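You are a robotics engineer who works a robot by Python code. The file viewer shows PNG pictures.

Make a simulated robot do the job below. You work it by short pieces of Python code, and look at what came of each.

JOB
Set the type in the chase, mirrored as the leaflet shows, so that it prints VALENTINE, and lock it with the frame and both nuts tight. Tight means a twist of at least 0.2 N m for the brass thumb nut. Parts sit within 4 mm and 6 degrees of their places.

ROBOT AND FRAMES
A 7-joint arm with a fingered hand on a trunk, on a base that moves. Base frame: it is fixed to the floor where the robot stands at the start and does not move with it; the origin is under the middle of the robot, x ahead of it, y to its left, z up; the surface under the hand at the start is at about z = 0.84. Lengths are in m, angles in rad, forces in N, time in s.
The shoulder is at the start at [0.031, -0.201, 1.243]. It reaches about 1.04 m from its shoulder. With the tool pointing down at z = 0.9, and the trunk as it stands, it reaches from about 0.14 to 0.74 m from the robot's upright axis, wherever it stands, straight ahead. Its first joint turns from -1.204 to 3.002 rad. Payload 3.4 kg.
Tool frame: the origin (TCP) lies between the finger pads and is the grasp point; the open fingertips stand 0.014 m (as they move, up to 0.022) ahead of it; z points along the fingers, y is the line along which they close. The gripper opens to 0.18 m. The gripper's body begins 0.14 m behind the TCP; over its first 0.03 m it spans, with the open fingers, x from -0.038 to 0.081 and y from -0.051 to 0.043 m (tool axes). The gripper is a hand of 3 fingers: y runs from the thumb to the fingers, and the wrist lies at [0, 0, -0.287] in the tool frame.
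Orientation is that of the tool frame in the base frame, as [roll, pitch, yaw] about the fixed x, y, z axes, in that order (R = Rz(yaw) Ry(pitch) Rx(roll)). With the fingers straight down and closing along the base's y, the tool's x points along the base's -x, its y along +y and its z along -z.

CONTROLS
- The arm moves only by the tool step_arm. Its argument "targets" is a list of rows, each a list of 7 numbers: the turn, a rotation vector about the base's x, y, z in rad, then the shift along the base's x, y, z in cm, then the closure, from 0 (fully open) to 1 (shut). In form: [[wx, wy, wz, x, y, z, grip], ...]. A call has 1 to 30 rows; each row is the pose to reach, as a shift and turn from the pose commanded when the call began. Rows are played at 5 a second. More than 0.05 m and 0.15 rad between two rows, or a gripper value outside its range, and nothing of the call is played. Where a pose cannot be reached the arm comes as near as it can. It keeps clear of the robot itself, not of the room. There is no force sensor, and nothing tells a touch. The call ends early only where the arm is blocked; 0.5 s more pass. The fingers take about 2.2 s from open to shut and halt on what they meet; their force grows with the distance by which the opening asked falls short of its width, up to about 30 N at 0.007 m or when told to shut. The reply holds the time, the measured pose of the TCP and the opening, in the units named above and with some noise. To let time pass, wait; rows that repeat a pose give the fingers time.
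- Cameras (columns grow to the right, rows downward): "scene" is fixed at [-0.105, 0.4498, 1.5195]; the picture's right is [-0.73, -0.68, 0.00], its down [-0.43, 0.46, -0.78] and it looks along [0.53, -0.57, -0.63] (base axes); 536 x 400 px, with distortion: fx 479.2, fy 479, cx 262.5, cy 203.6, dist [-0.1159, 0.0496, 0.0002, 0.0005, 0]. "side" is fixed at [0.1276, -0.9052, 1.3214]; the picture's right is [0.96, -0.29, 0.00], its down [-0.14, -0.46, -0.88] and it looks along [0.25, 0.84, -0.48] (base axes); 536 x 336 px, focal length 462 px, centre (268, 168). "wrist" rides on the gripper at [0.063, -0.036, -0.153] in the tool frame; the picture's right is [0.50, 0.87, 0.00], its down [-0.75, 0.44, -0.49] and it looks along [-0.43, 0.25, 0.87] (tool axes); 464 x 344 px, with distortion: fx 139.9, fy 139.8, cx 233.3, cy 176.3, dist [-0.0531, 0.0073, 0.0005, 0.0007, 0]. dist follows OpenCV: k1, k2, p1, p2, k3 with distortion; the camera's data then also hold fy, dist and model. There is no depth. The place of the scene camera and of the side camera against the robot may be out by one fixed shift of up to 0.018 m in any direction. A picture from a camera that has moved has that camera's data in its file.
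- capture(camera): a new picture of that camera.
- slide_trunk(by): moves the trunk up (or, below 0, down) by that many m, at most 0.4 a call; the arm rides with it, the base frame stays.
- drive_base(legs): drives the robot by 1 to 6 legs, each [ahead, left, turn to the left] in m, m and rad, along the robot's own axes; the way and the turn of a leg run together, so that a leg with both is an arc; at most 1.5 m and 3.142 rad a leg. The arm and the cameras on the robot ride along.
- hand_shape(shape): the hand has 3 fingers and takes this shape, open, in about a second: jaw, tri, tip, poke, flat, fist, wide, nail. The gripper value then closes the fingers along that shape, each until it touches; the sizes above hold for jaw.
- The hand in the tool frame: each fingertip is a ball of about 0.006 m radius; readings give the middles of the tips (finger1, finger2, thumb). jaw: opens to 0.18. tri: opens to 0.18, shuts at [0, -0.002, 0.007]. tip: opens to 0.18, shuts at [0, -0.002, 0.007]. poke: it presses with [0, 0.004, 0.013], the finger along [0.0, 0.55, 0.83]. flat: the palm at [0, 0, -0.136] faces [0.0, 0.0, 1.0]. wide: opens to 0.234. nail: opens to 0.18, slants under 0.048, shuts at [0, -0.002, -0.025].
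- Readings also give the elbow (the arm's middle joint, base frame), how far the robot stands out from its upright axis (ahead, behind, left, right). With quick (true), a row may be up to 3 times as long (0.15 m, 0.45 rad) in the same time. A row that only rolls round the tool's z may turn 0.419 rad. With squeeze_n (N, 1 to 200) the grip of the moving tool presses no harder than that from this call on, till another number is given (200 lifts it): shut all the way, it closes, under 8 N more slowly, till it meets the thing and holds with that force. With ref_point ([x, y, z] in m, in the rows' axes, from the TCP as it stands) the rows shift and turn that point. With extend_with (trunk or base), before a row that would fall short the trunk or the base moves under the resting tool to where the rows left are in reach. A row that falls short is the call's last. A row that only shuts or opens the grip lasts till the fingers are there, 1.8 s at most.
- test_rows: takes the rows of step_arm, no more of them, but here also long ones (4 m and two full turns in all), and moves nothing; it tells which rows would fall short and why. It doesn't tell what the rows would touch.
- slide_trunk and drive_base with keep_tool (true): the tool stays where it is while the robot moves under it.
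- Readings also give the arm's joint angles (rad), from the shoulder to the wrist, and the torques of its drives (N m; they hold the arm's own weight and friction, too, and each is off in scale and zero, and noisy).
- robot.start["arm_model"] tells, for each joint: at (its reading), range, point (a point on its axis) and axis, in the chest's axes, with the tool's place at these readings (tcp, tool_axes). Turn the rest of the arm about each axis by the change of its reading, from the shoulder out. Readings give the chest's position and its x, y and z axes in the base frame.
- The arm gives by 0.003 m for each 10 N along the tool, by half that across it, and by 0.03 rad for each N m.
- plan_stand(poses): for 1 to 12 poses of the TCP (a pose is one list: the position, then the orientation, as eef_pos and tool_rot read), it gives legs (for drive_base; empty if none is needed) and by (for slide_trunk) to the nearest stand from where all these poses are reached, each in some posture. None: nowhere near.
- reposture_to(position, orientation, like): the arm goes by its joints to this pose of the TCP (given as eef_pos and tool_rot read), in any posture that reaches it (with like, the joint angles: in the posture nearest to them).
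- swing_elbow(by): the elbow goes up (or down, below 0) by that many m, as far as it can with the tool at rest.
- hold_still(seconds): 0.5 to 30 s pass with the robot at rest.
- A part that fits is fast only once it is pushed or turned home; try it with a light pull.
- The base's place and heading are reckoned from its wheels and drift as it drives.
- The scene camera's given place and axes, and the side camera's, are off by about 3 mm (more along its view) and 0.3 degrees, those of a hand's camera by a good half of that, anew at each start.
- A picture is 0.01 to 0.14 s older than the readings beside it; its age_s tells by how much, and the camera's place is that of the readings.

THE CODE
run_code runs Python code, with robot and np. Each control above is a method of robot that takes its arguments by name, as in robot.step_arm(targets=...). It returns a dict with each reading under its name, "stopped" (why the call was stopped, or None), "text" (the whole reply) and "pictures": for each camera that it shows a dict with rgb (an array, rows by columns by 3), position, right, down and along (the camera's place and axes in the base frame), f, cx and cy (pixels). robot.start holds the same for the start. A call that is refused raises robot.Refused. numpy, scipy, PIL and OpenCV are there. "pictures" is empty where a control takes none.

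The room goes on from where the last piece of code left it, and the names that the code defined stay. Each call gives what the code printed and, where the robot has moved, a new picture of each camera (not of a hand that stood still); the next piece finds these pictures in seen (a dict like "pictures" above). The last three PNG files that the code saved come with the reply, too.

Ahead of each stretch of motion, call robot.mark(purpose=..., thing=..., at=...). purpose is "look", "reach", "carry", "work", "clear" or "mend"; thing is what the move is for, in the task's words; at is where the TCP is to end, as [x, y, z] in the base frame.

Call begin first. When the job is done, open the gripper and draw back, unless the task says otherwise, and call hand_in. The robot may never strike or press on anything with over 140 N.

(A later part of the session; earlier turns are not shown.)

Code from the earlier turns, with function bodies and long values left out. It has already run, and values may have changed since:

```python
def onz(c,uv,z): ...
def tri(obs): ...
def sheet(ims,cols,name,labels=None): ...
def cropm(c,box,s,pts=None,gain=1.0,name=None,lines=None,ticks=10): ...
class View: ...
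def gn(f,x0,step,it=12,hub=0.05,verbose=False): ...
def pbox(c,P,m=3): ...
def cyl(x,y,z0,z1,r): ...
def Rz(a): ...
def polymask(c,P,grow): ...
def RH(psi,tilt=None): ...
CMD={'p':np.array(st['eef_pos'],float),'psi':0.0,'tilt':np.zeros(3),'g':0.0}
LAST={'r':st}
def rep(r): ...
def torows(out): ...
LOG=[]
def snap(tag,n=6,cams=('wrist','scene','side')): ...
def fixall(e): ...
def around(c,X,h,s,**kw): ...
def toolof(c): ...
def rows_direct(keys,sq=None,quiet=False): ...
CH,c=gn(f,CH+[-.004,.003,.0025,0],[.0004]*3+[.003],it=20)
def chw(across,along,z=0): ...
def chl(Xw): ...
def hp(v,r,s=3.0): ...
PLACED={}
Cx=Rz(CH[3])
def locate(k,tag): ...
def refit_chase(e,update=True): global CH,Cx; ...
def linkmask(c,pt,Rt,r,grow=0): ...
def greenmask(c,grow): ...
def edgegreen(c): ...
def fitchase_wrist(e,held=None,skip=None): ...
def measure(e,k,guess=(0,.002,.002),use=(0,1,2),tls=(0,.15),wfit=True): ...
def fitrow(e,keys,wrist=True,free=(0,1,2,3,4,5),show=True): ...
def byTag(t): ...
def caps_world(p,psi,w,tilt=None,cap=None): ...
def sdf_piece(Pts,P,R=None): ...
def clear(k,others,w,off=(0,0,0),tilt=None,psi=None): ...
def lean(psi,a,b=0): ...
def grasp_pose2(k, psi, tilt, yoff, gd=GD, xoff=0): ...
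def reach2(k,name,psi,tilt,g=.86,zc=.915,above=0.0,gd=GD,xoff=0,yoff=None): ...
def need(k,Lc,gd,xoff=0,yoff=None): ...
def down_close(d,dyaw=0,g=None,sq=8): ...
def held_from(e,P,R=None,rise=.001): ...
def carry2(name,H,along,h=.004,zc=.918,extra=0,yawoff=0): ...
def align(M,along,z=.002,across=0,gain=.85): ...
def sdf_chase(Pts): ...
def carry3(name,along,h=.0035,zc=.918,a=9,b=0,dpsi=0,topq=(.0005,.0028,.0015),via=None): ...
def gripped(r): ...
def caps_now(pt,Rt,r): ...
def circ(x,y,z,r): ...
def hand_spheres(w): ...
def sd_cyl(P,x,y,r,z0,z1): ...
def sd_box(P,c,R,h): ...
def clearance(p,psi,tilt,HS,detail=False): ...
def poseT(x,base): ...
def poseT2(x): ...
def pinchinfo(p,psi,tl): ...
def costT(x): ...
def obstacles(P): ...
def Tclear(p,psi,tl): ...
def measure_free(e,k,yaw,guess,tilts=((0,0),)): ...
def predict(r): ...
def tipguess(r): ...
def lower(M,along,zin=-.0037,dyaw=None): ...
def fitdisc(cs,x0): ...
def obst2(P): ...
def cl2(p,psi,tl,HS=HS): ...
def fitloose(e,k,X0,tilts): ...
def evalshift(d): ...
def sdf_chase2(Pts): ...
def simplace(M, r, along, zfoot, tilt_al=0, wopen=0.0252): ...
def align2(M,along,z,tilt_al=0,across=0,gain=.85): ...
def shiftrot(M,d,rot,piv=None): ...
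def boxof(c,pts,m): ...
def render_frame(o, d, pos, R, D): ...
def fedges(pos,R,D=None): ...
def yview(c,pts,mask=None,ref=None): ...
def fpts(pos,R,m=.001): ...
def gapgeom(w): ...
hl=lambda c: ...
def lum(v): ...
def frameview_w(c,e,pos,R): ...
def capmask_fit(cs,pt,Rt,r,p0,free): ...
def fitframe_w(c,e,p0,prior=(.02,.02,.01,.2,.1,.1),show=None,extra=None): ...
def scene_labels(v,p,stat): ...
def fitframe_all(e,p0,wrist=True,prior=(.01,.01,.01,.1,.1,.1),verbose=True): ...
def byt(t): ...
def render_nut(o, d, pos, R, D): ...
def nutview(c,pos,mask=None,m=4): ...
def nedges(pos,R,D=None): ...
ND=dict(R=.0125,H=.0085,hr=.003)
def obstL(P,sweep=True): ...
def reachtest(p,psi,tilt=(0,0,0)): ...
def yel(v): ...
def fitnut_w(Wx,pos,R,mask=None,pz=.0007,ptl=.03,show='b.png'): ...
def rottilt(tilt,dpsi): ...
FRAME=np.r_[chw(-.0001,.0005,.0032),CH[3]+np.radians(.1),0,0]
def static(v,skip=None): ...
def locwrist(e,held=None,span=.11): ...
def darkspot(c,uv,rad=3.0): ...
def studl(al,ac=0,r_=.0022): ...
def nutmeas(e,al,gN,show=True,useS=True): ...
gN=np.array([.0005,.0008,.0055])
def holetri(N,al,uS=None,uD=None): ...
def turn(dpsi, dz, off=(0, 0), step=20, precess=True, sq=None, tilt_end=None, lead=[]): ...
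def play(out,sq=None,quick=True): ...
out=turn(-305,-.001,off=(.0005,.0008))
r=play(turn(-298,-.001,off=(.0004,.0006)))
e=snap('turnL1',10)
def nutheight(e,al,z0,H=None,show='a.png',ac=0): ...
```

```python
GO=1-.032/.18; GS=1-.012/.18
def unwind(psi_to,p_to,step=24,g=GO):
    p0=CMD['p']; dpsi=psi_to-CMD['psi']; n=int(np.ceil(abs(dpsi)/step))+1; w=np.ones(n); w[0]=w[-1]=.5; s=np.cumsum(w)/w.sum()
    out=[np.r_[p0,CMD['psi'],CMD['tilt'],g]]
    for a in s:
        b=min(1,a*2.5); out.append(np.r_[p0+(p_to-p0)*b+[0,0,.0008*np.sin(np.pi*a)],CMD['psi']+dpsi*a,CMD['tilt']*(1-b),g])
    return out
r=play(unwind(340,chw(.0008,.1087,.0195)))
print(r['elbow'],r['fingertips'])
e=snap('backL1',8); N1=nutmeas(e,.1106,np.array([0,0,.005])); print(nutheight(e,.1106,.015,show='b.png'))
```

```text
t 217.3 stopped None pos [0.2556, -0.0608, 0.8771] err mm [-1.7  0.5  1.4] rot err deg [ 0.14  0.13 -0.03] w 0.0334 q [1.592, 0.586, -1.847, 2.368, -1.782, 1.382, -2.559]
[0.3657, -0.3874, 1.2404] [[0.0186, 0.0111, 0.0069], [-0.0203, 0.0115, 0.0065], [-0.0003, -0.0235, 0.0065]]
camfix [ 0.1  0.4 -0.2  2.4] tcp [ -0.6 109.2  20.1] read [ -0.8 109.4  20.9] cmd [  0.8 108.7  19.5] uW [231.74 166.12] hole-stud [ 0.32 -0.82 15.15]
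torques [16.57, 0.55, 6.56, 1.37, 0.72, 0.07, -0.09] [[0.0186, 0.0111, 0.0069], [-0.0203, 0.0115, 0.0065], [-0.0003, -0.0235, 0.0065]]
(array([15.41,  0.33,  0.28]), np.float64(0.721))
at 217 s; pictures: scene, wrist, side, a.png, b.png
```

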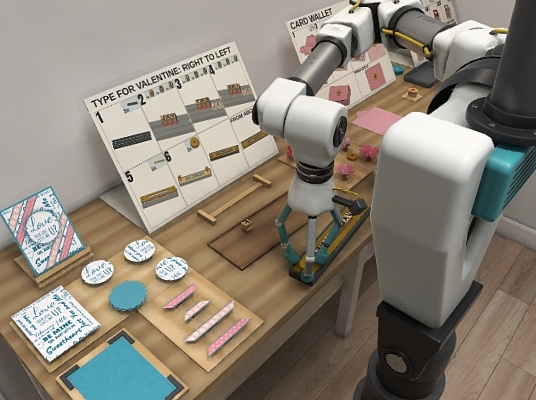

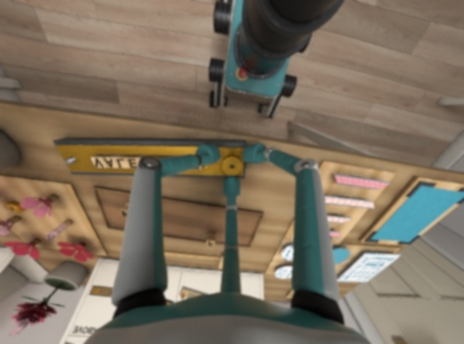

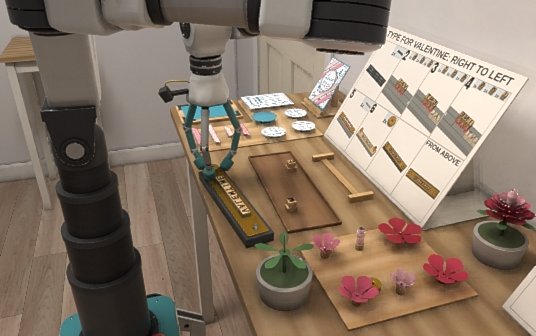

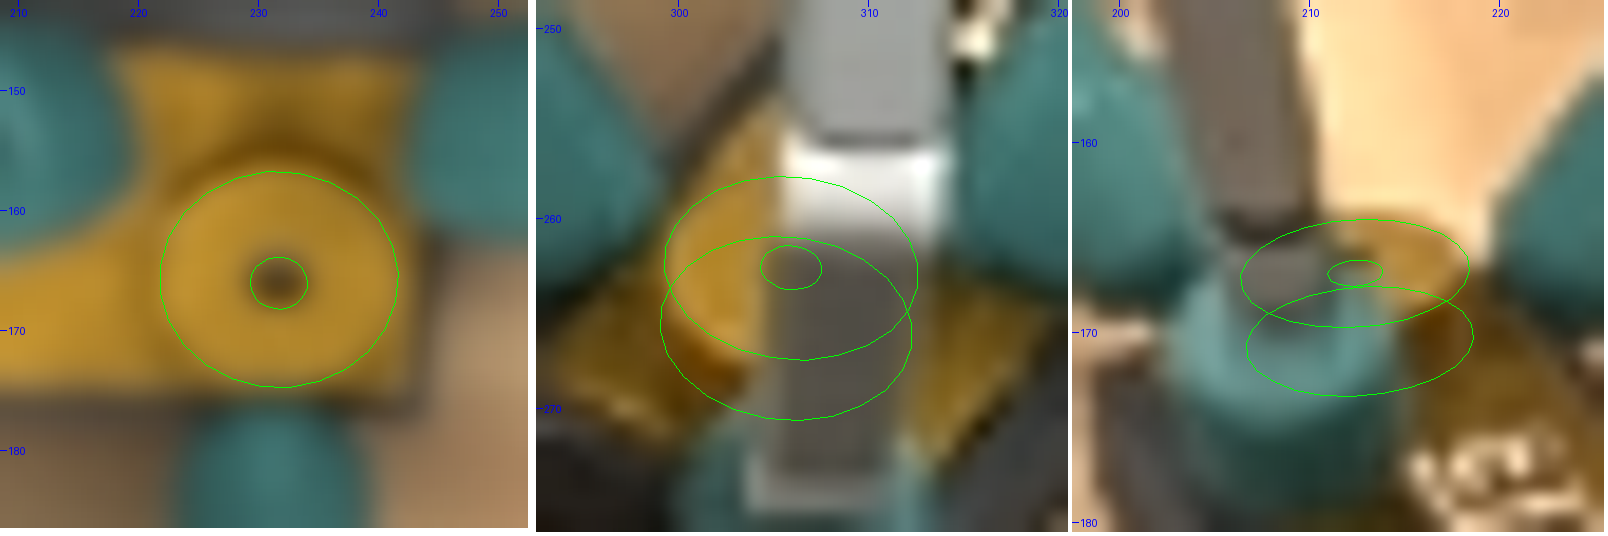

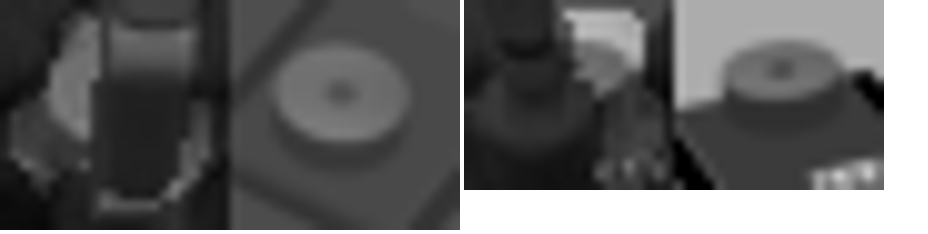

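```python
PL=chw(.0014,.1095,.0195)
def stroke(psi_to,p,dz,sq,step=22):
    lead=[np.r_[p,CMD['psi'],np.zeros(3),GS]]; keep=dict(CMD); CMD.update(p=p.copy(),tilt=np.zeros(3)); out=turn(psi_to-CMD['psi'],dz,step=step,lead=lead); CMD.update(keep)
    return play(out,sq=sq)
r=stroke(38,PL,-.0006,8); print(r['elbow'])
e=snap('turnL2',8); N1=nutmeas(e,.1106,np.array([0,0,.0055])); print(nutheight(e,.1106,.0143,show='b.png'))
```

```text
t 221.1 stopped None pos [0.2562, -0.0598, 0.8762] err mm [-1.6  0.6  1.1] rot err deg [ 0.21 -0.12 -0.21] w 0.0218 q [1.108, 0.627, -1.356, 2.381, -1.916, 1.794, 2.583]
[0.3251, -0.4026, 1.0969]
camfix [ 0.5  1.8 -0.6  5.8] tcp [ -0.3 111.1  18.6] read [ -0.1 110.3  20. ] cmd [  1.4 109.5  18.9] uW [230.78 165.18] hole-stud [ 0.2   0.15 13.09]
torques [15.03, 1.98, 5.81, 2.84, 0.31, 0.44, -0.06] [[0.0141, 0.0071, 0.0065], [-0.0148, 0.0082, 0.0078], [0.0003, -0.0171, 0.0069]]
(array([14.4 , -0.4 ,  0.14]), np.float64(1.057))
at 221 s; pictures: scene, wrist, side, a.png, b.png
```

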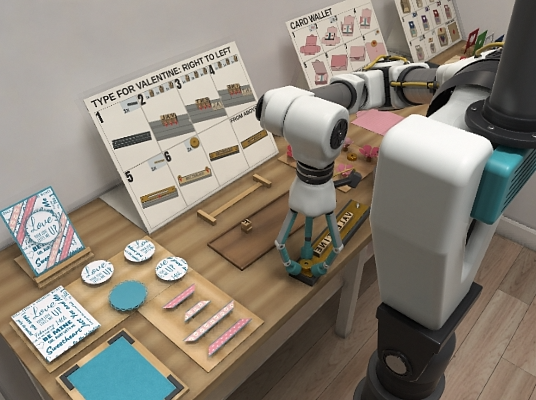

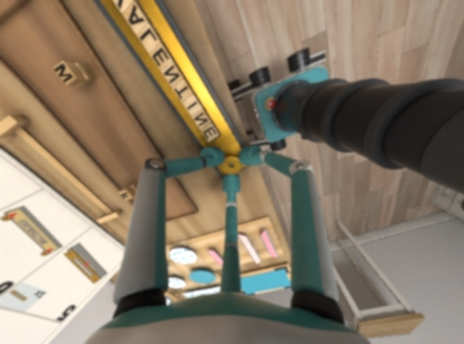

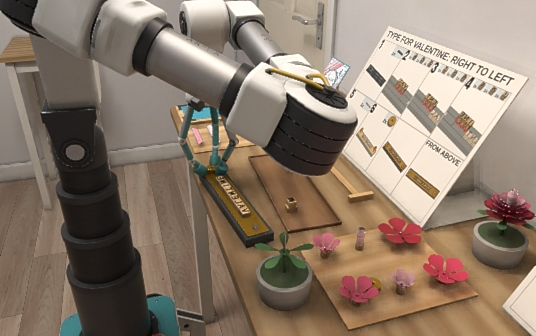

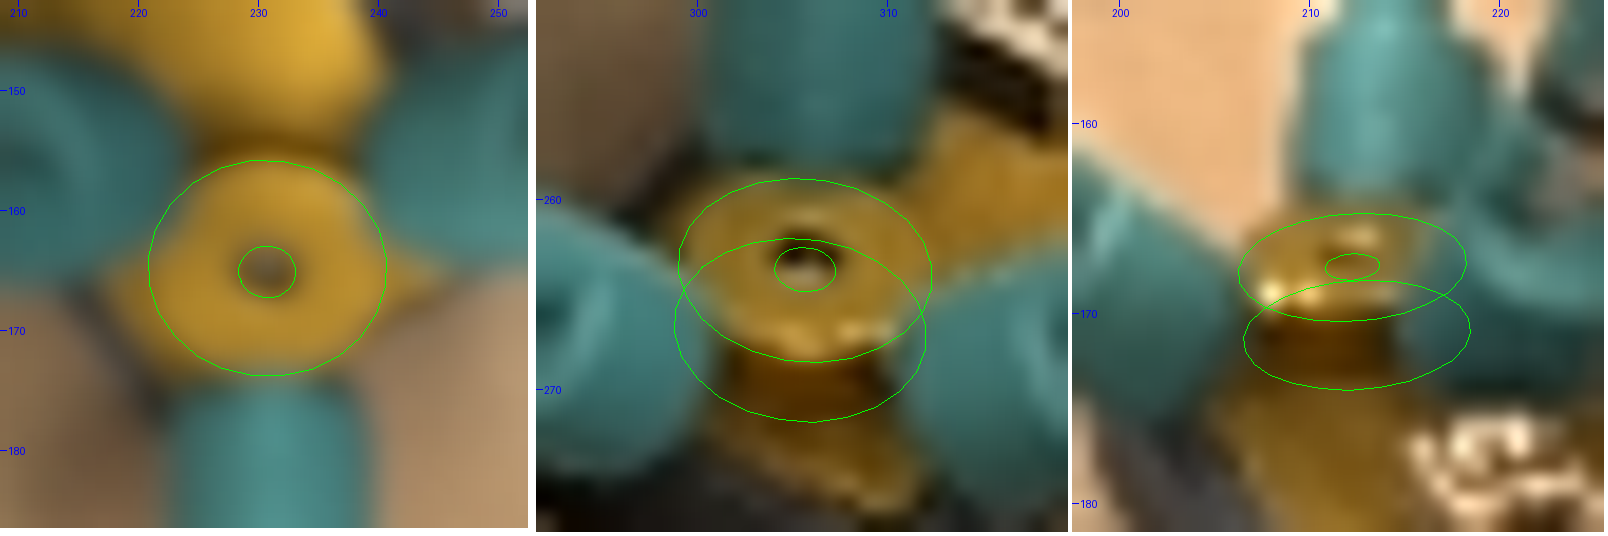

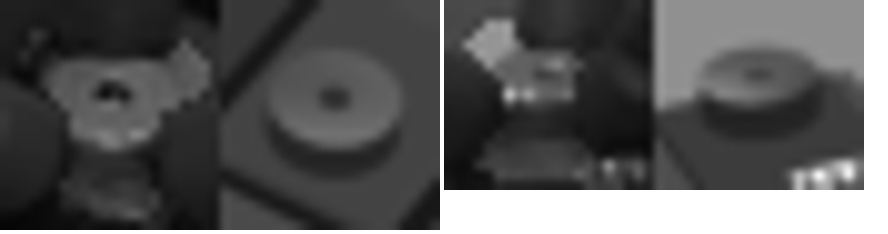

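```python
def tang(r):
    t=np.array(r['fingertips']); D3=np.array([[.866,.5],[-.866,.5],[0,-1]]); return float(np.mean([d[0]*x[1]-d[1]*x[0] for d,x in zip(D3,t)])*1e3)
print([round(tang(byt(t)['r']),2) for t in('onNL2','turnL1','backL1','turnL2')])
PL=chw(.0014,.1094,.0190)
for i in(3,4):
    r=play(unwind(340,PL+[0,0,.0002]))
    r=stroke(40,PL,-.0002,8)
    e=snap('turnL%d'%i,8); h=nutheight(e,.1106,.0143-.0008*(i-2),show='b.png'); print(i,h,'tang',round(tang(r),2),r['joint torques'],r['fingertips'])
    if abs(tang(r))>.9 or abs(r['joint torques'][6])>.2: break
N1=nutmeas(e,.1106,np.array([0,0,.006])); refit_chase(e,False)
```

```text
[-0.23, 0.65, 0.07, -0.1]
t 225.4 stopped None pos [0.2559, -0.0593, 0.8767] err mm [-1.9  1.2  1.3] rot err deg [ 0.05  0.23 -0.09] w 0.0331 q [1.602, 0.581, -1.847, 2.368, -1.772, 1.382, -2.555]
t 229.6 stopped None pos [0.2562, -0.0599, 0.8746] err mm [-1.6  0.6 -0.4] rot err deg [ 0.22 -0.04 -0.03] w 0.0223 q [1.115, 0.625, -1.365, 2.377, -1.916, 1.785, 2.545]
3 (array([13.3, -0.9,  0.2]), np.float64(1.115)) tang -0.1 [14.28, 1.39, 7.05, 3.29, 0.81, -0.45, -0.08] [[0.0147, 0.0079, 0.0073], [-0.0143, 0.0078, 0.007], [-0.0002, -0.0171, 0.0069]]
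t 234.0 stopped None pos [0.2561, -0.0601, 0.8771] err mm [-1.7  0.4  1.7] rot err deg [ 0.15  0.31 -0.03] w 0.0313 q [1.604, 0.581, -1.854, 2.363, -1.773, 1.374, -2.562]
t 238.0 stopped None pos [0.2555, -0.0606, 0.8755] err mm [-2.3 -0.1  0.5] rot err deg [0.16 0.13 0.08] w 0.0231 q [1.108, 0.625, -1.36, 2.375, -1.918, 1.791, 2.541]
4 (array([12.58, -0.55,  0.07]), np.float64(1.023)) tang 0.44 [15.43, 1.78, 7.79, 3.68, 0.66, -0.48, -0.05] [[0.0134, 0.0089, 0.0077], [-0.0137, 0.008, 0.0068], [0.0004, -0.0158, 0.0062]]
camfix [-0.4  0.2 -1.2  3.7] tcp [ -0.  110.7  18.8] read [ -0.9 109.6  19.3] cmd [  1.4 109.4  18.8] uW [230.34 164.46] hole-stud [ 0.58 -1.22 12.76]
torques [15.43, 1.78, 7.79, 3.68, 0.66, -0.48, -0.05] [[0.0134, 0.0089, 0.0077], [-0.0137, 0.008, 0.0068], [0.0004, -0.0158, 0.0062]]
chase moved [0.03 0.02 0.  ] 0.02
at 238 s; pictures: scene, wrist, side, b.png, a.png
```

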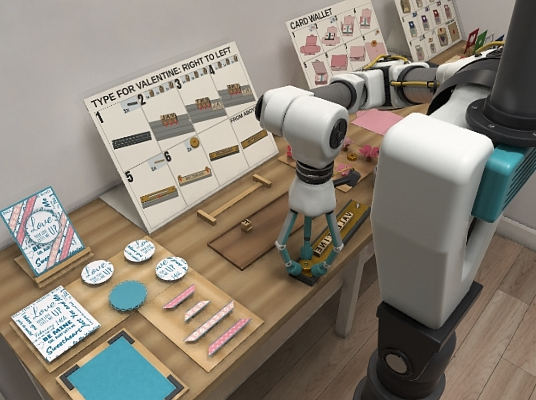

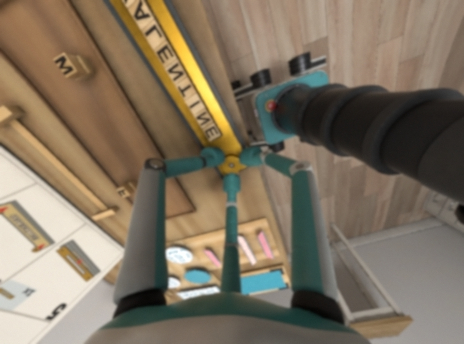

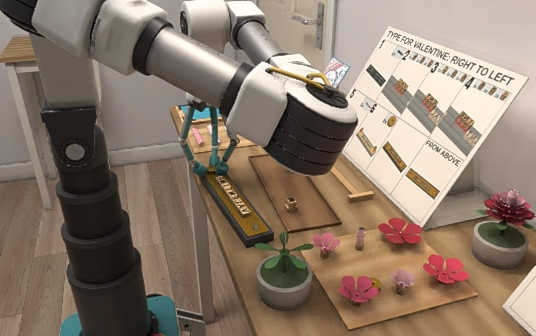

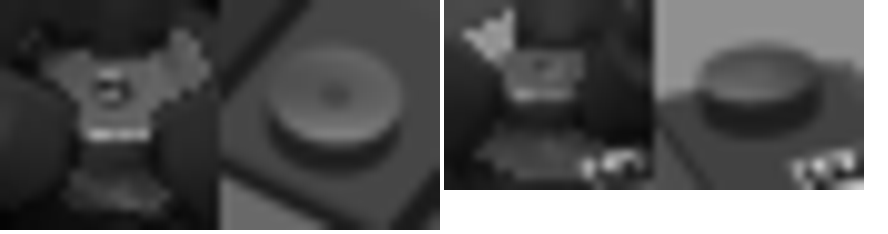

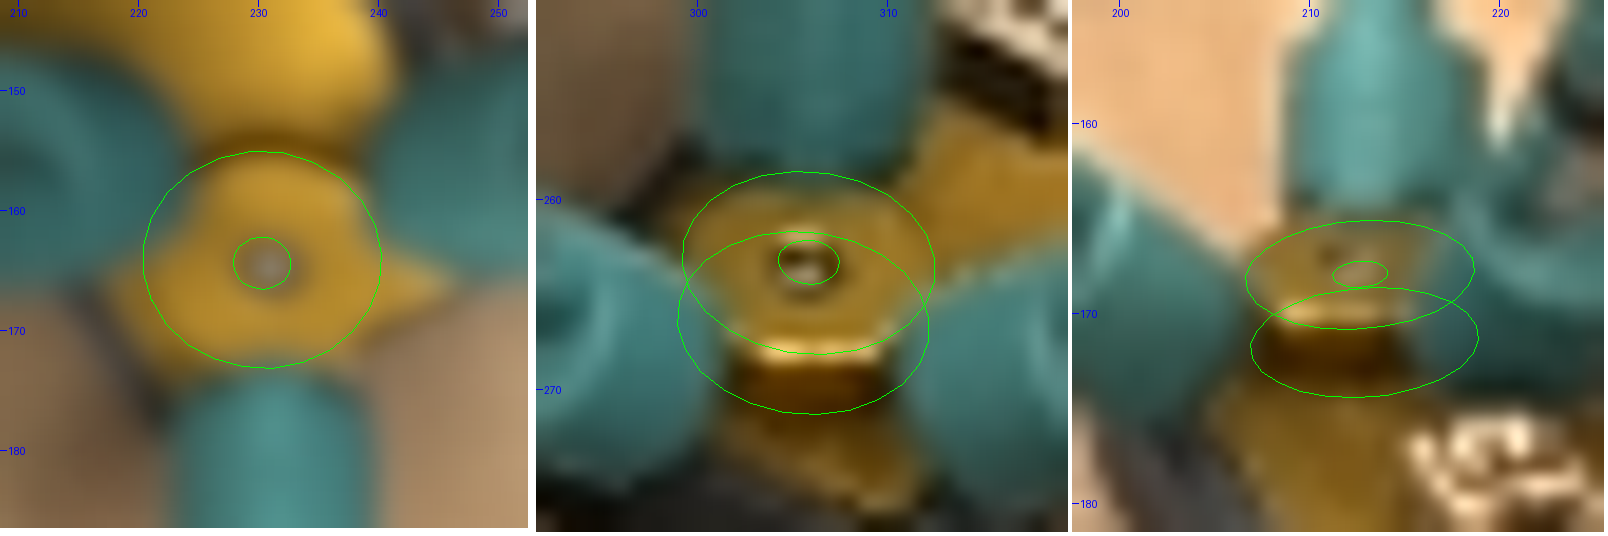

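```python
PL=chw(.0012,.1094,.0187)
r=play(unwind(340,PL+[0,0,.0002]))
r=stroke(240,PL,0,8); print('tang',round(tang(r),2),r['joint torques'],r['fingertips'])
for k in range(2):
    if abs(tang(r))>.9 or abs(r['joint torques'][6])>.2: break
    r=play(turn(-100,0,step=20)); print('tang',round(tang(r),2),r['joint torques'],r['fingertips'])
e=snap('turnL5',8); print(nutheight(e,.1106,.0118,show='b.png'))
Wx,Sx,Dx=fixall(e); q=chw(0,.1106,.0117)
sheet([around(Wx,q,22,12,gain=1.2),around(Sx,q,14,19,gain=1.4),around(Dx,q,14,19,gain=1.5)],3,'a.png')
```

```text
t 242.2 stopped None pos [0.2549, -0.0604, 0.8771] err mm [-2.7  0.1  2. ] rot err deg [-0.03  0.19  0.26] w 0.033 q [1.614, 0.578, -1.854, 2.372, -1.765, 1.377, -2.553]
t 244.8 stopped None pos [0.2559, -0.0613, 0.8756] err mm [-1.7 -0.8  0.7] rot err deg [-0.13  0.12 -0.01] w 0.022 q [1.449, 0.609, -1.707, 2.367, -1.82, 1.511, -0.843]
tang -0.36 [14.54, 0.88, 5.98, 3.39, 1.11, 0.42, -0.01] [[0.0137, 0.0079, 0.0071], [-0.0141, 0.0088, 0.0068], [-0.0005, -0.0151, 0.0069]]
t 246.5 stopped None pos [0.2555, -0.0611, 0.8766] err mm [-2.1 -0.6  1.7] rot err deg [-0.04  0.18  0.06] w 0.022 q [1.3, 0.63, -1.55, 2.372, -1.855, 1.639, 0.855]
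tang -0.0 [15.23, 0.68, 6.88, 3.87, 1.04, 0.01, -0.07] [[0.0137, 0.0079, 0.0071], [-0.0147, 0.0079, 0.007], [-0.0005, -0.0151, 0.0069]]
t 248.2 stopped None pos [0.2569, -0.0599, 0.8754] err mm [-0.7  0.6  0.5] rot err deg [ 0.03  0.1  -0.26] w 0.0228 q [1.112, 0.623, -1.361, 2.372, -1.916, 1.791, 2.545]
tang -0.53 [12.73, 0.65, 5.94, 4.01, 1.82, -0.46, 0.07] [[0.0154, 0.006, 0.0066], [-0.0138, 0.0068, 0.0072], [-0.0001, -0.0159, 0.0057]]
(array([11.77, -0.53,  0.58]), np.float64(1.014))
at 248 s; pictures: scene, wrist, side, b.png, a.png
```

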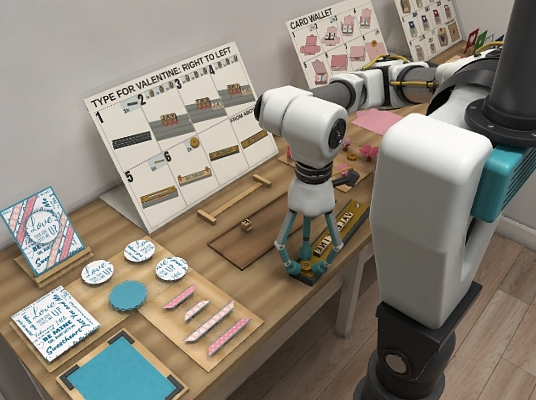

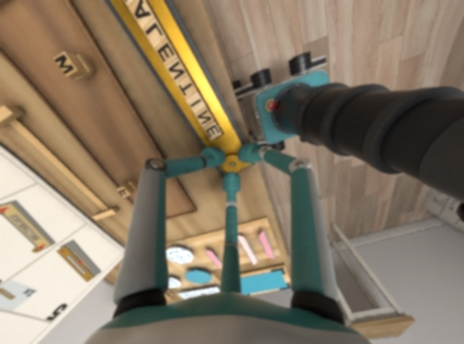

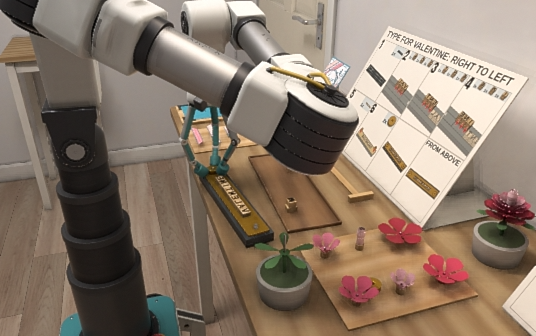

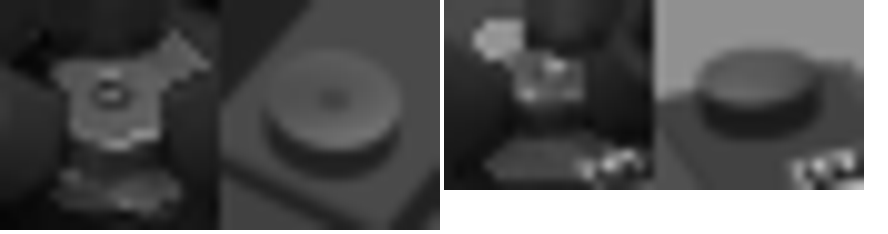

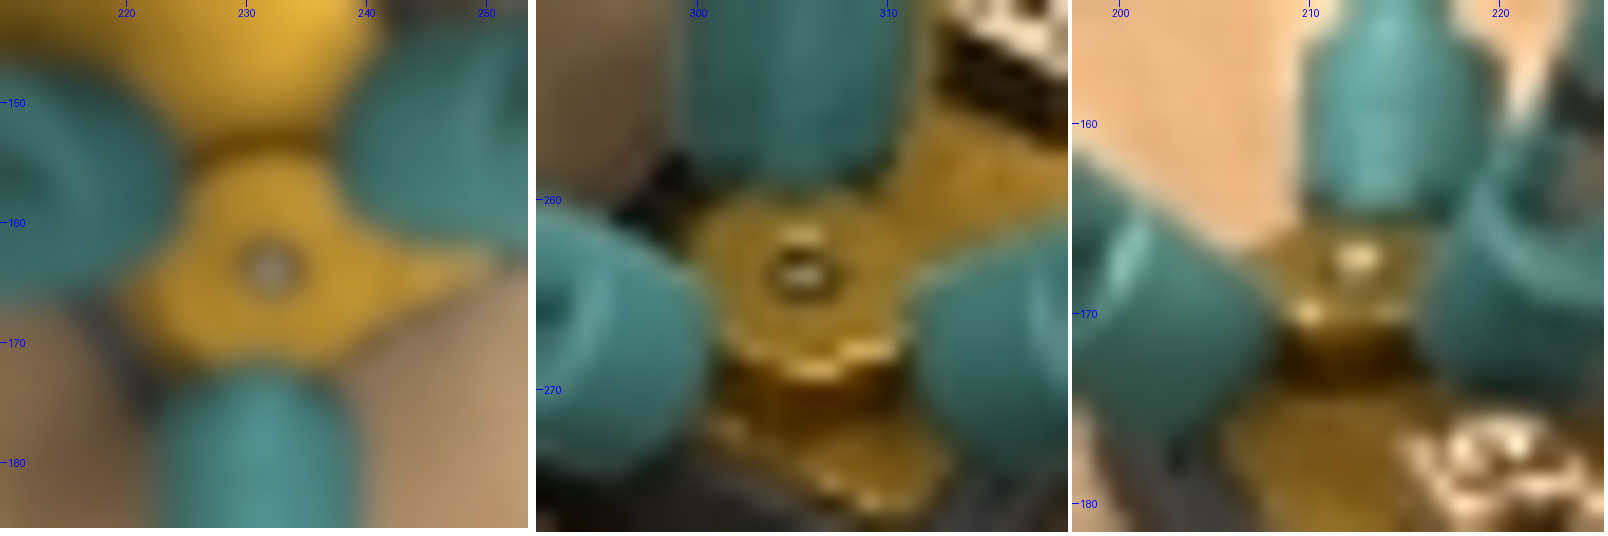

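```python
def chasepose(e,update=False,show=None):
    global CH,Cx,FRAME
    Wx,Sx,Dx=fixall(e); pt,Rt=toolof(Wx); pts=[chw(a,b,z) for a in(-.032,.032) for b in(-.134,.134) for z in(-.017,.004)]; vs=[]
    for c in(Sx,Dx):
        m=polymask(c,pts,1)*edgegreen(c)*linkmask(c,pt,Rt,e['r'],0)*greenmask(c,1)
        for al in NUTS: m=m*(1-polymask(c,cyl(*chw(0,al)[:2],CH[2],CH[2]+.018,.014),1))
        if c is Sx: m[:,366:]=0
        else: m[241:,252:]=0
        vs.append(lum(View(c,pbox(c,pts,2),3,.3,m)))
    class T: pass
    def f(p):
        R=Rz(p[2]); out=[]
        for v in vs:
            u=T(); u.o=CH[:3]+R.T@(v.o-CH[:3]-np.r_[p[:2],0]); u.d=(v.d@R).astype(np.float32); static(u); out.append(hp(v,v.fit(u.slab,22,smooth=(0,3,10))))
        return np.concatenate(out)
    p,c=gn(f,np.zeros(3),[.0005,.0005,.004],it=12,hub=.05); R=Rz(p[2]); mv=lambda Xw:CH[:3]+np.r_[p[:2],0]+R@(Xw-CH[:3])
    print('chase: left stud',((chl(mv(chw(0,.1106)))-[0,.1106,0])*1e3).round(1)[:2],'right stud',((chl(mv(chw(0,-.1106)))-[0,-.1106,0])*1e3).round(1)[:2],'yaw',np.degrees(p[2]).round(2),round(c,1))
    if show: sheet([v.show(4) for v in vs],2,show)
    if update:
        for k,P in PLACED.items(): PLACED[k]=np.r_[mv(P[:3]),P[3]+p[2]]
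        FRAME=np.r_[mv(FRAME[:3]),FRAME[3]+p[2],0,0]; CH[:2]+=p[:2]; CH[3]+=p[2]; Cx=Rz(CH[3])
    return p
NUTS=[.1106]; CH0=CH.copy()
for t in('turnL4','turnL5'): chasepose(byt(t),show='b.png')
D4=fixall(byt('turnL4'))[2]; L=[[chw(a,b,0) for a,b in((.026,.13),(.026,-.13),(-.026,-.13),(-.026,.13),(.026,.13))]]
sheet([cropm(D4,(190,160,290,255),7,lines=L,gain=1.3),cropm(Dx,(190,160,290,255),7,lines=L,gain=1.3)],2,'a.png')
```

```text
chase: left stud [ 0.1 -0.2] right stud [-0.4 -0.2] yaw -0.13 14.4
chase: left stud [-0.2 -0.1] right stud [-0.1 -0.1] yaw 0.02 15.1
at 248 s; pictures: b.png, a.png
```

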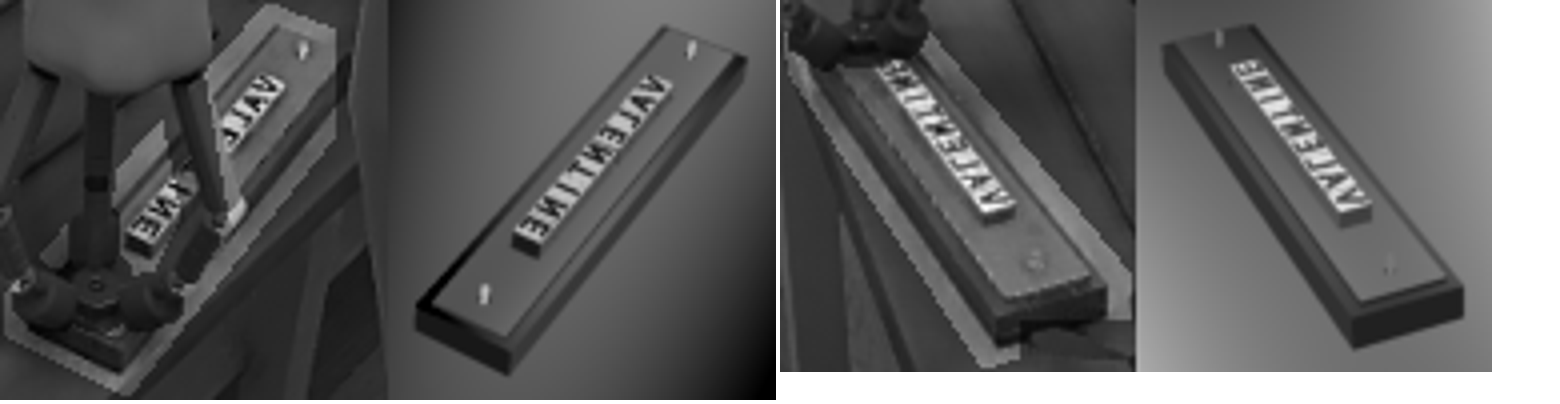

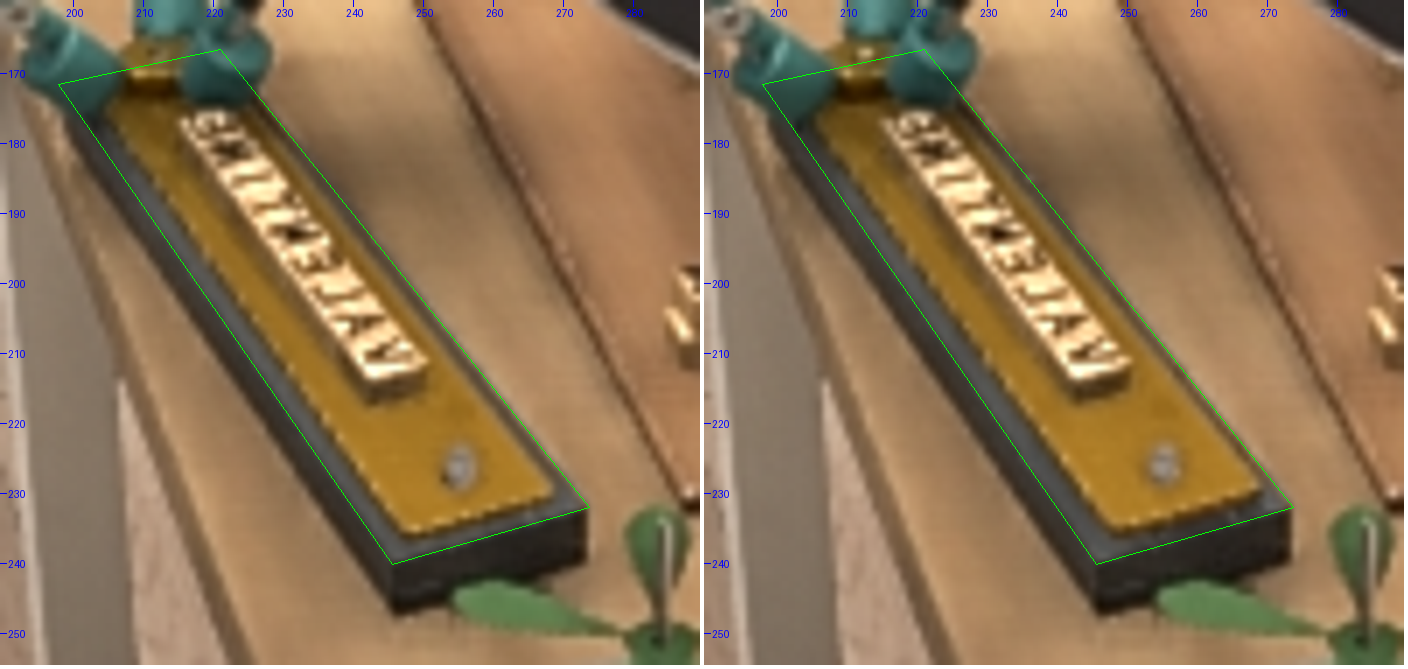

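```python
def readings(n=16):
    R_=[robot.capture(camera='side') for i in range(n)]
    if 'joint torques' not in R_[0]: print(R_[0]['text']); return None
    T=np.array([x['joint torques'] for x in R_]); F=np.array([x['fingertips'] for x in R_])
    return T.mean(0),T.std(0),F.mean(0),F.std(0),R_[0]['time_s'],R_[-1]['time_s']
print(readings(8))
print([(x['tag'],x['r']['joint torques'][6]) for x in LOG[-30:]])
```

```text
taken
None
[('atF2', -0.08), ('liftF2', -0.2), ('atF3', -0.1), ('gripF3', -0.06), ('liftF3', -0.05), ('liftF4', -0.06), ('atF4', 0.0), ('liftF5', -0.14), ('atF5', -0.04), ('gripF6', -0.11), ('liftF6', -0.02), ('liftF7', -0.08), ('hoverF', -0.12), ('hoverF2', -0.11), ('inF', -0.11), ('relF', -0.03), ('overNL', -0.04), ('atNL', -0.03), ('gripNL', 0.06), ('liftNL', -0.09), ('hoverNL', -0.17), ('hoverNL2', -0.06), ('onNL', 0.06), ('onNL2', -0.01), ('turnL1', -0.01), ('backL1', -0.09), ('turnL2', -0.06), ('turnL3', -0.08), ('turnL4', -0.05), ('turnL5', 0.07)]
at 248 s; pictures: none, as the robot has not moved
```

```python
PL=chw(.0012,.1094,.0187)
r=play(unwind(260,PL+[0,0,.0002]))
r=stroke(235,PL,0,16,step=13); print('tang',round(tang(r),2),r['joint torques'],r['fingertips'])
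for k in range(3):
    if abs(tang(r))>1.2 or r['joint torques'][6]>.15: break
    r=play(turn(-30,0,step=15)); print('tang',round(tang(r),2),r['joint torques'],r['fingertips'])
e=snap('tightL1',8); print(nutheight(e,.1106,.0115,show=None)); chasepose(e)
Wx,Sx,Dx=fixall(e); q=chw(0,.1106,.0117)
sheet([around(Wx,q,22,12,gain=1.2),around(Sx,q,14,19,gain=1.4),around(Dx,q,14,19,gain=1.5)],3,'a.png')
```

```text
t 252.0 stopped None pos [0.2555, -0.0598, 0.8767] err mm [-2.1  0.7  1.6] rot err deg [ 0.14 -0.18  0.21] w 0.0323 q [1.496, 0.604, -1.747, 2.372, -1.806, 1.473, -1.183]
t 254.0 stopped None pos [0.2565, -0.0604, 0.8756] err mm [-1.1  0.1  0.7] rot err deg [0.44 0.23 0.29] w 0.0221 q [1.45, 0.616, -1.703, 2.37, -1.819, 1.506, -0.768]
tang -2.81 [16.45, 1.51, 7.63, 2.47, 0.63, 0.37, 0.12] [[0.0145, 0.0034, 0.0065], [-0.0102, 0.0109, 0.0075], [0.0002, -0.0158, 0.0059]]
(array([11.88, -0.56,  0.95]), np.float64(0.818))
chase: left stud [-0.3 -0.2] right stud [-0.2 -0.2] yaw 0.03 14.9
at 254 s; pictures: scene, wrist, side, a.png
```

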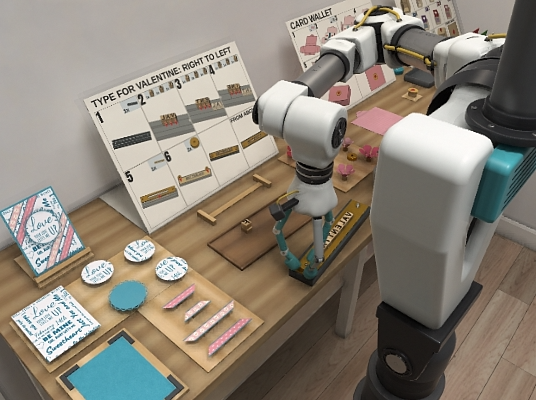

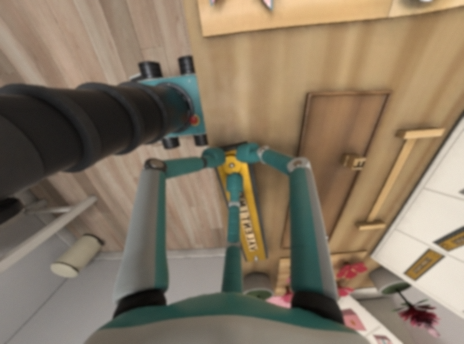

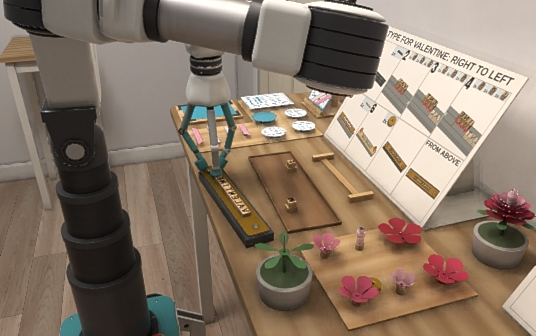

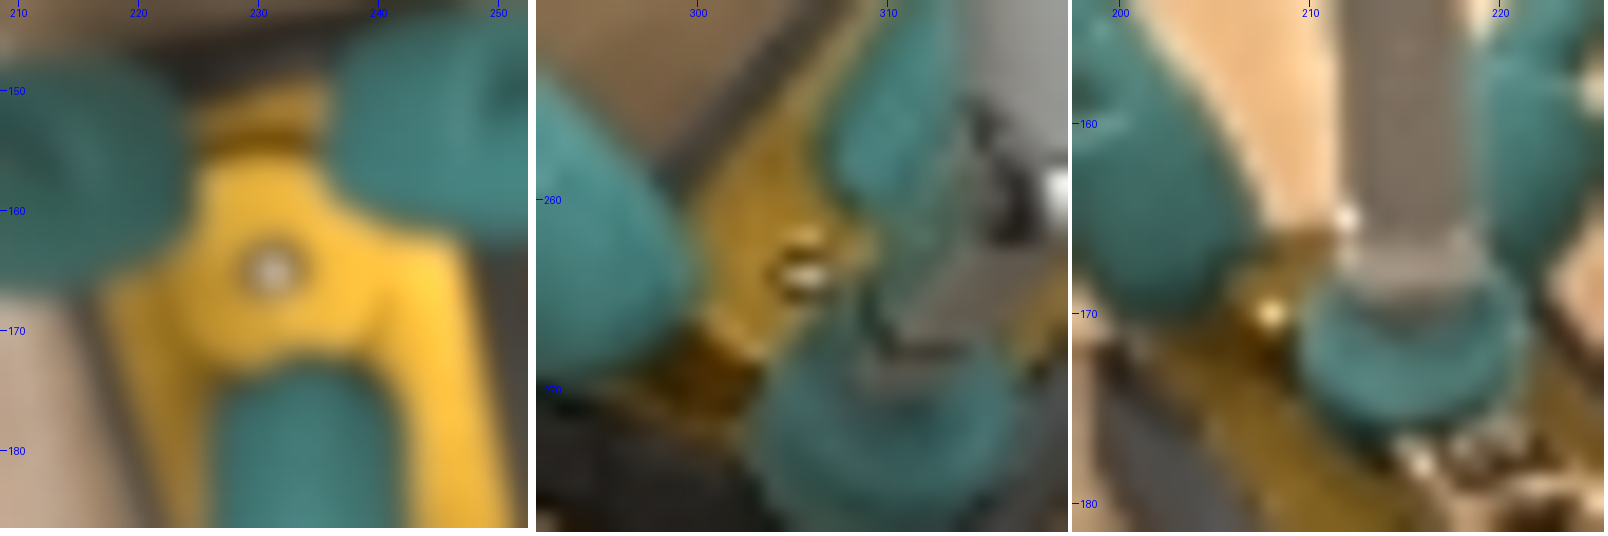

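```python
for k in range(2):
    r=play(turn(-12,0,step=12)); print('tang',round(tang(r),2),r['joint torques'],r['fingertips'])
    if r['joint torques'][6]>.3: break
e=snap('tightL2',8); chasepose(e)
Wx,Sx,Dx=fixall(e); q=chw(0,.1106,.0117)
sheet([around(Wx,q,22,12,gain=1.2),around(Sx,q,14,19,gain=1.4),around(Dx,q,14,19,gain=1.5)],3,'a.png')
```

```text
t 255.0 stopped None pos [0.2563, -0.0597, 0.8759] err mm [-1.3  0.8  1. ] rot err deg [0.35 0.01 0.14] w 0.0223 q [1.428, 0.618, -1.681, 2.37, -1.826, 1.527, -0.559]
tang -1.28 [15.55, 1.71, 6.26, 2.85, 1.58, 0.38, 0.16] [[0.0142, 0.006, 0.0072], [-0.0141, 0.0106, 0.0065], [0.0002, -0.0158, 0.0059]]
t 256.0 stopped None pos [0.2555, -0.0592, 0.8761] err mm [-2.1  1.3  1.2] rot err deg [ 0.1   0.46 -0.  ] w 0.0139 q [1.431, 0.618, -1.672, 2.368, -1.81, 1.532, -0.349]
tang 6.02 [16.52, 2.5, 6.13, 0.96, 0.09, 0.96, -0.01] [[-0.0093, 0.0035, -0.0002], [-0.0073, -0.0079, 0.0023], [-0.0001, -0.009, 0.004]]
chase: left stud [ 5.1 -3.5] right stud [ 0.9 -3.5] yaw -1.09 15.3
at 256 s; pictures: scene, wrist, side, a.png
```

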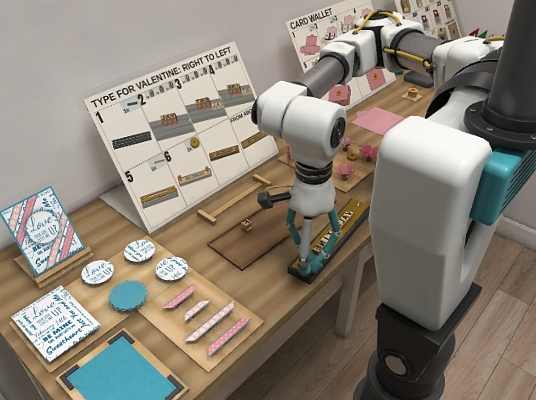

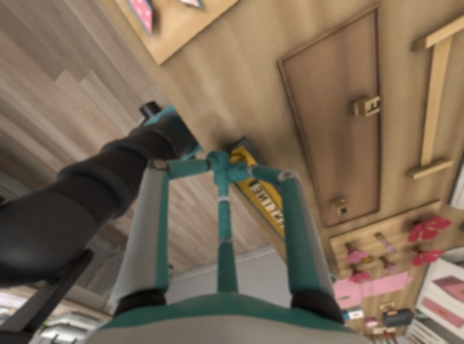

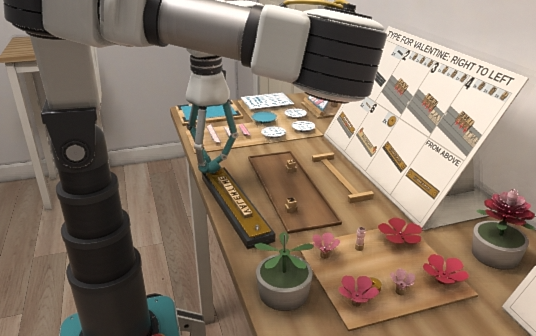

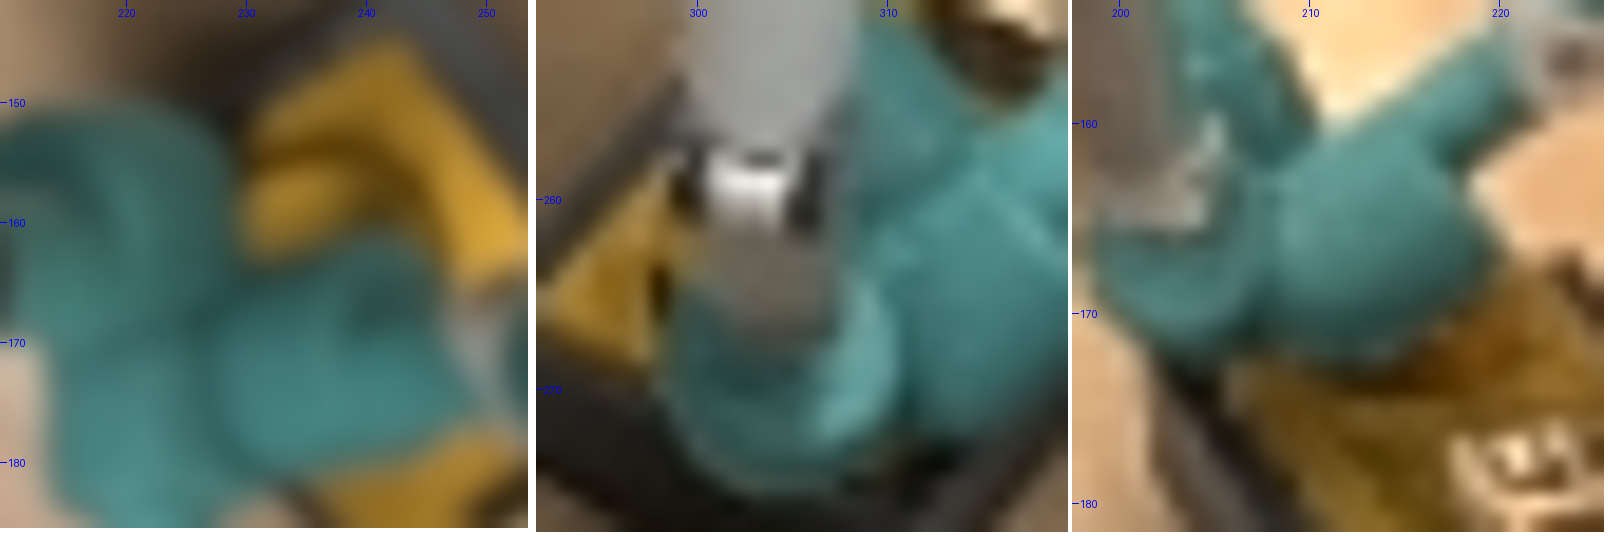

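```python
robot.mark(purpose='mend',thing='brass thumb nut',at=chw(.005,.107,.027).tolist())
p0=CMD['p'].copy(); d=Cx@[.0051,-.0035,0]
r=rows_direct([dict(p=p0+[0,0,.004],g=1-.024/.18),dict(p=p0+[0,0,.008]+d*.5,g=1-.034/.18,psi=CMD['psi']+7),dict(p=p0+[0,0,.009]+d,psi=CMD['psi']+14)]); print(r['fingertips'],r['joint torques'])
e=snap('offL',8); chasepose(e,update=True); chasepose(e,update=True); print(CH, nutheight(e,.1106,.0117,show=None))
Wx,Sx,Dx=fixall(e); q=chw(0,.1106,.0117); L=nedges(q,Rz(CH[3]))
sheet([around(Wx,q,30,9,gain=1.1,lines=L[:1]),around(Sx,q,18,15,gain=1.4,lines=L[:1]),around(Dx,q,18,15,gain=1.5,lines=L[:1])],3,'a.png')
```

```text
t 257.2 stopped None pos [0.2606, -0.0634, 0.8845] err mm [-2.6 -0.2  0.6] rot err deg [0.23 0.06 0.03] w 0.0365 q [1.463, 0.63, -1.674, 2.37, -1.787, 1.524, -0.604]
[[0.0254, 0.0131, 0.0078], [-0.0201, 0.0119, 0.0075], [0.0, -0.0236, 0.0068]] [16.65, 1.35, 6.5, 2.73, 0.66, -0.05, -0.15]
chase: left stud [ 2.8 -1.3] right stud [-3.  -1.3] yaw -1.52 43.1
chase: left stud [ 0.5 -2.3] right stud [-1.3 -2.3] yaw -0.45 41.0
[ 0.2722 -0.1726  0.8562  0.1103] (array([11.12,  7.45,  0.1 ]), np.float64(2.051))
at 257 s; pictures: scene, wrist, side, a.png
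```

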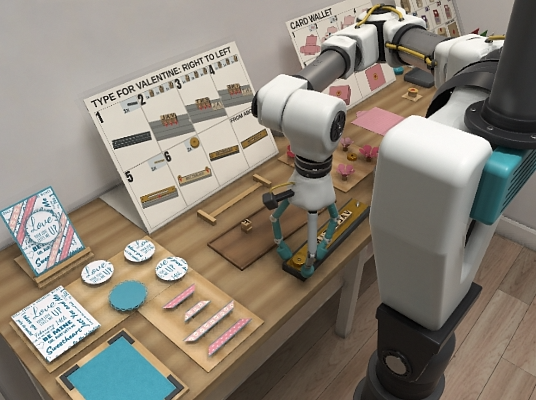

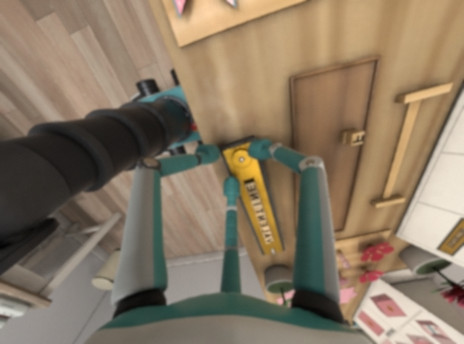

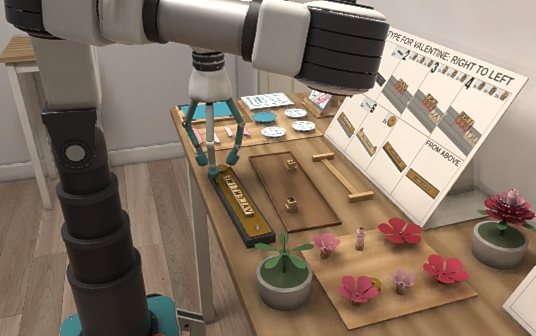

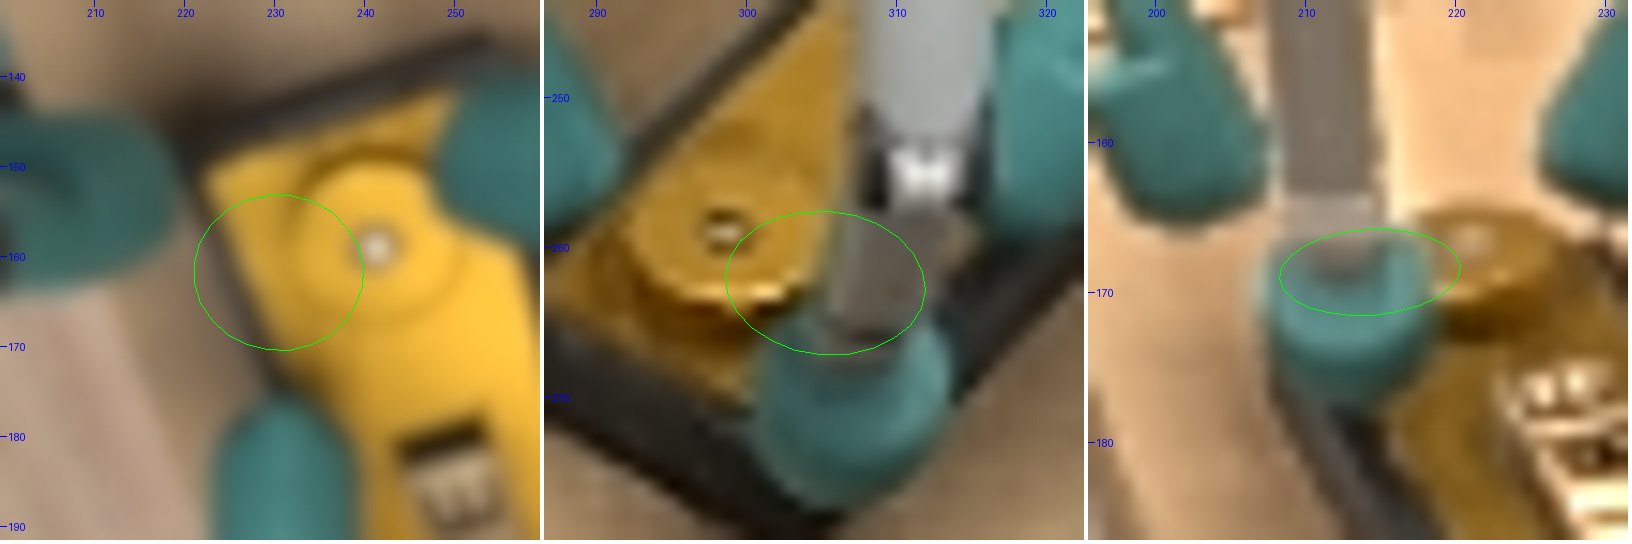

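```python
sL,res=tri([(Wx,np.array([241.3,158.8])),(Sx,np.array([298.5,258.9])),(Dx,np.array([221,166.6]))]); print(sL,res)
def setchase(cx,cy,yaw):
    global CH,Cx,FRAME
    R=Rz(yaw-CH[3]); c0=CH[:3].copy(); c1=np.r_[cx,cy,CH[2]]; mv=lambda Xw:c1+R@(Xw-c0)
    for k,P in PLACED.items(): PLACED[k]=np.r_[mv(P[:3]),P[3]+yaw-CH[3]]
    FRAME=np.r_[mv(FRAME[:3]),FRAME[3]+yaw-CH[3],0,0]; CH[:2]=cx,cy; CH[3]=yaw; Cx=Rz(yaw)
sR=onz(Dx,np.array([256.5,226.3]),CH[2]+.008); print(sR)
u=sL-sR; yaw=np.arctan2(u[1],u[0])-np.pi/2; u=np.array([-np.sin(yaw),np.cos(yaw)]); setchase(*(sL[:2]-u*.1106),yaw)
chasepose(e,update=True); chasepose(e,update=True,show='b.png'); print(CH[:3],np.degrees(CH[3]),'was',CH0[:3],np.degrees(CH0[3]))
print(nutheight(e,.1106,.0117,show=None)); pt,Rt=toolof(Wx); print((chl(pt)*1e3).round(1),[(chl(pt+Rt@t)*1e3).round(1) for t in r['fingertips']])
L=[[chw(a,b,0) for a,b in((.026,.13),(.026,-.13),(-.026,-.13),(-.026,.13),(.026,.13))]]
sheet([cropm(Sx,(275,190,375,290),7,lines=L,gain=1.3),cropm(Dx,(195,155,295,255),7,lines=L,gain=1.3)],2,'a.png')
```

```text
[ 0.2748 -0.0608  0.8691] [array([-0.29, -0.37]), array([ 0.08, -0.3 ]), array([0.06, 0.11])]
[ 0.2903 -0.28    0.8642]
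chase: left stud [-0.6 -0.5] right stud [ 0.1 -0.5] yaw 0.18 10.8
chase: left stud [-0. -0.] right stud [0. 0.] yaw 0.0 10.8
[ 0.2824 -0.1716  0.8562] 4.2191566390138595 was [ 0.2722 -0.1689  0.8562] 8.295710805529037
(array([11.79,  0.18,  0.42]), np.float64(1.382))
[-13.  110.3  28.2] [array([ 14.8, 117. ,  20.4]), array([-20.4,  88.2,  20.6]), array([-28.4, 128.2,  21.5])]
at 257 s; pictures: b.png, a.png
```

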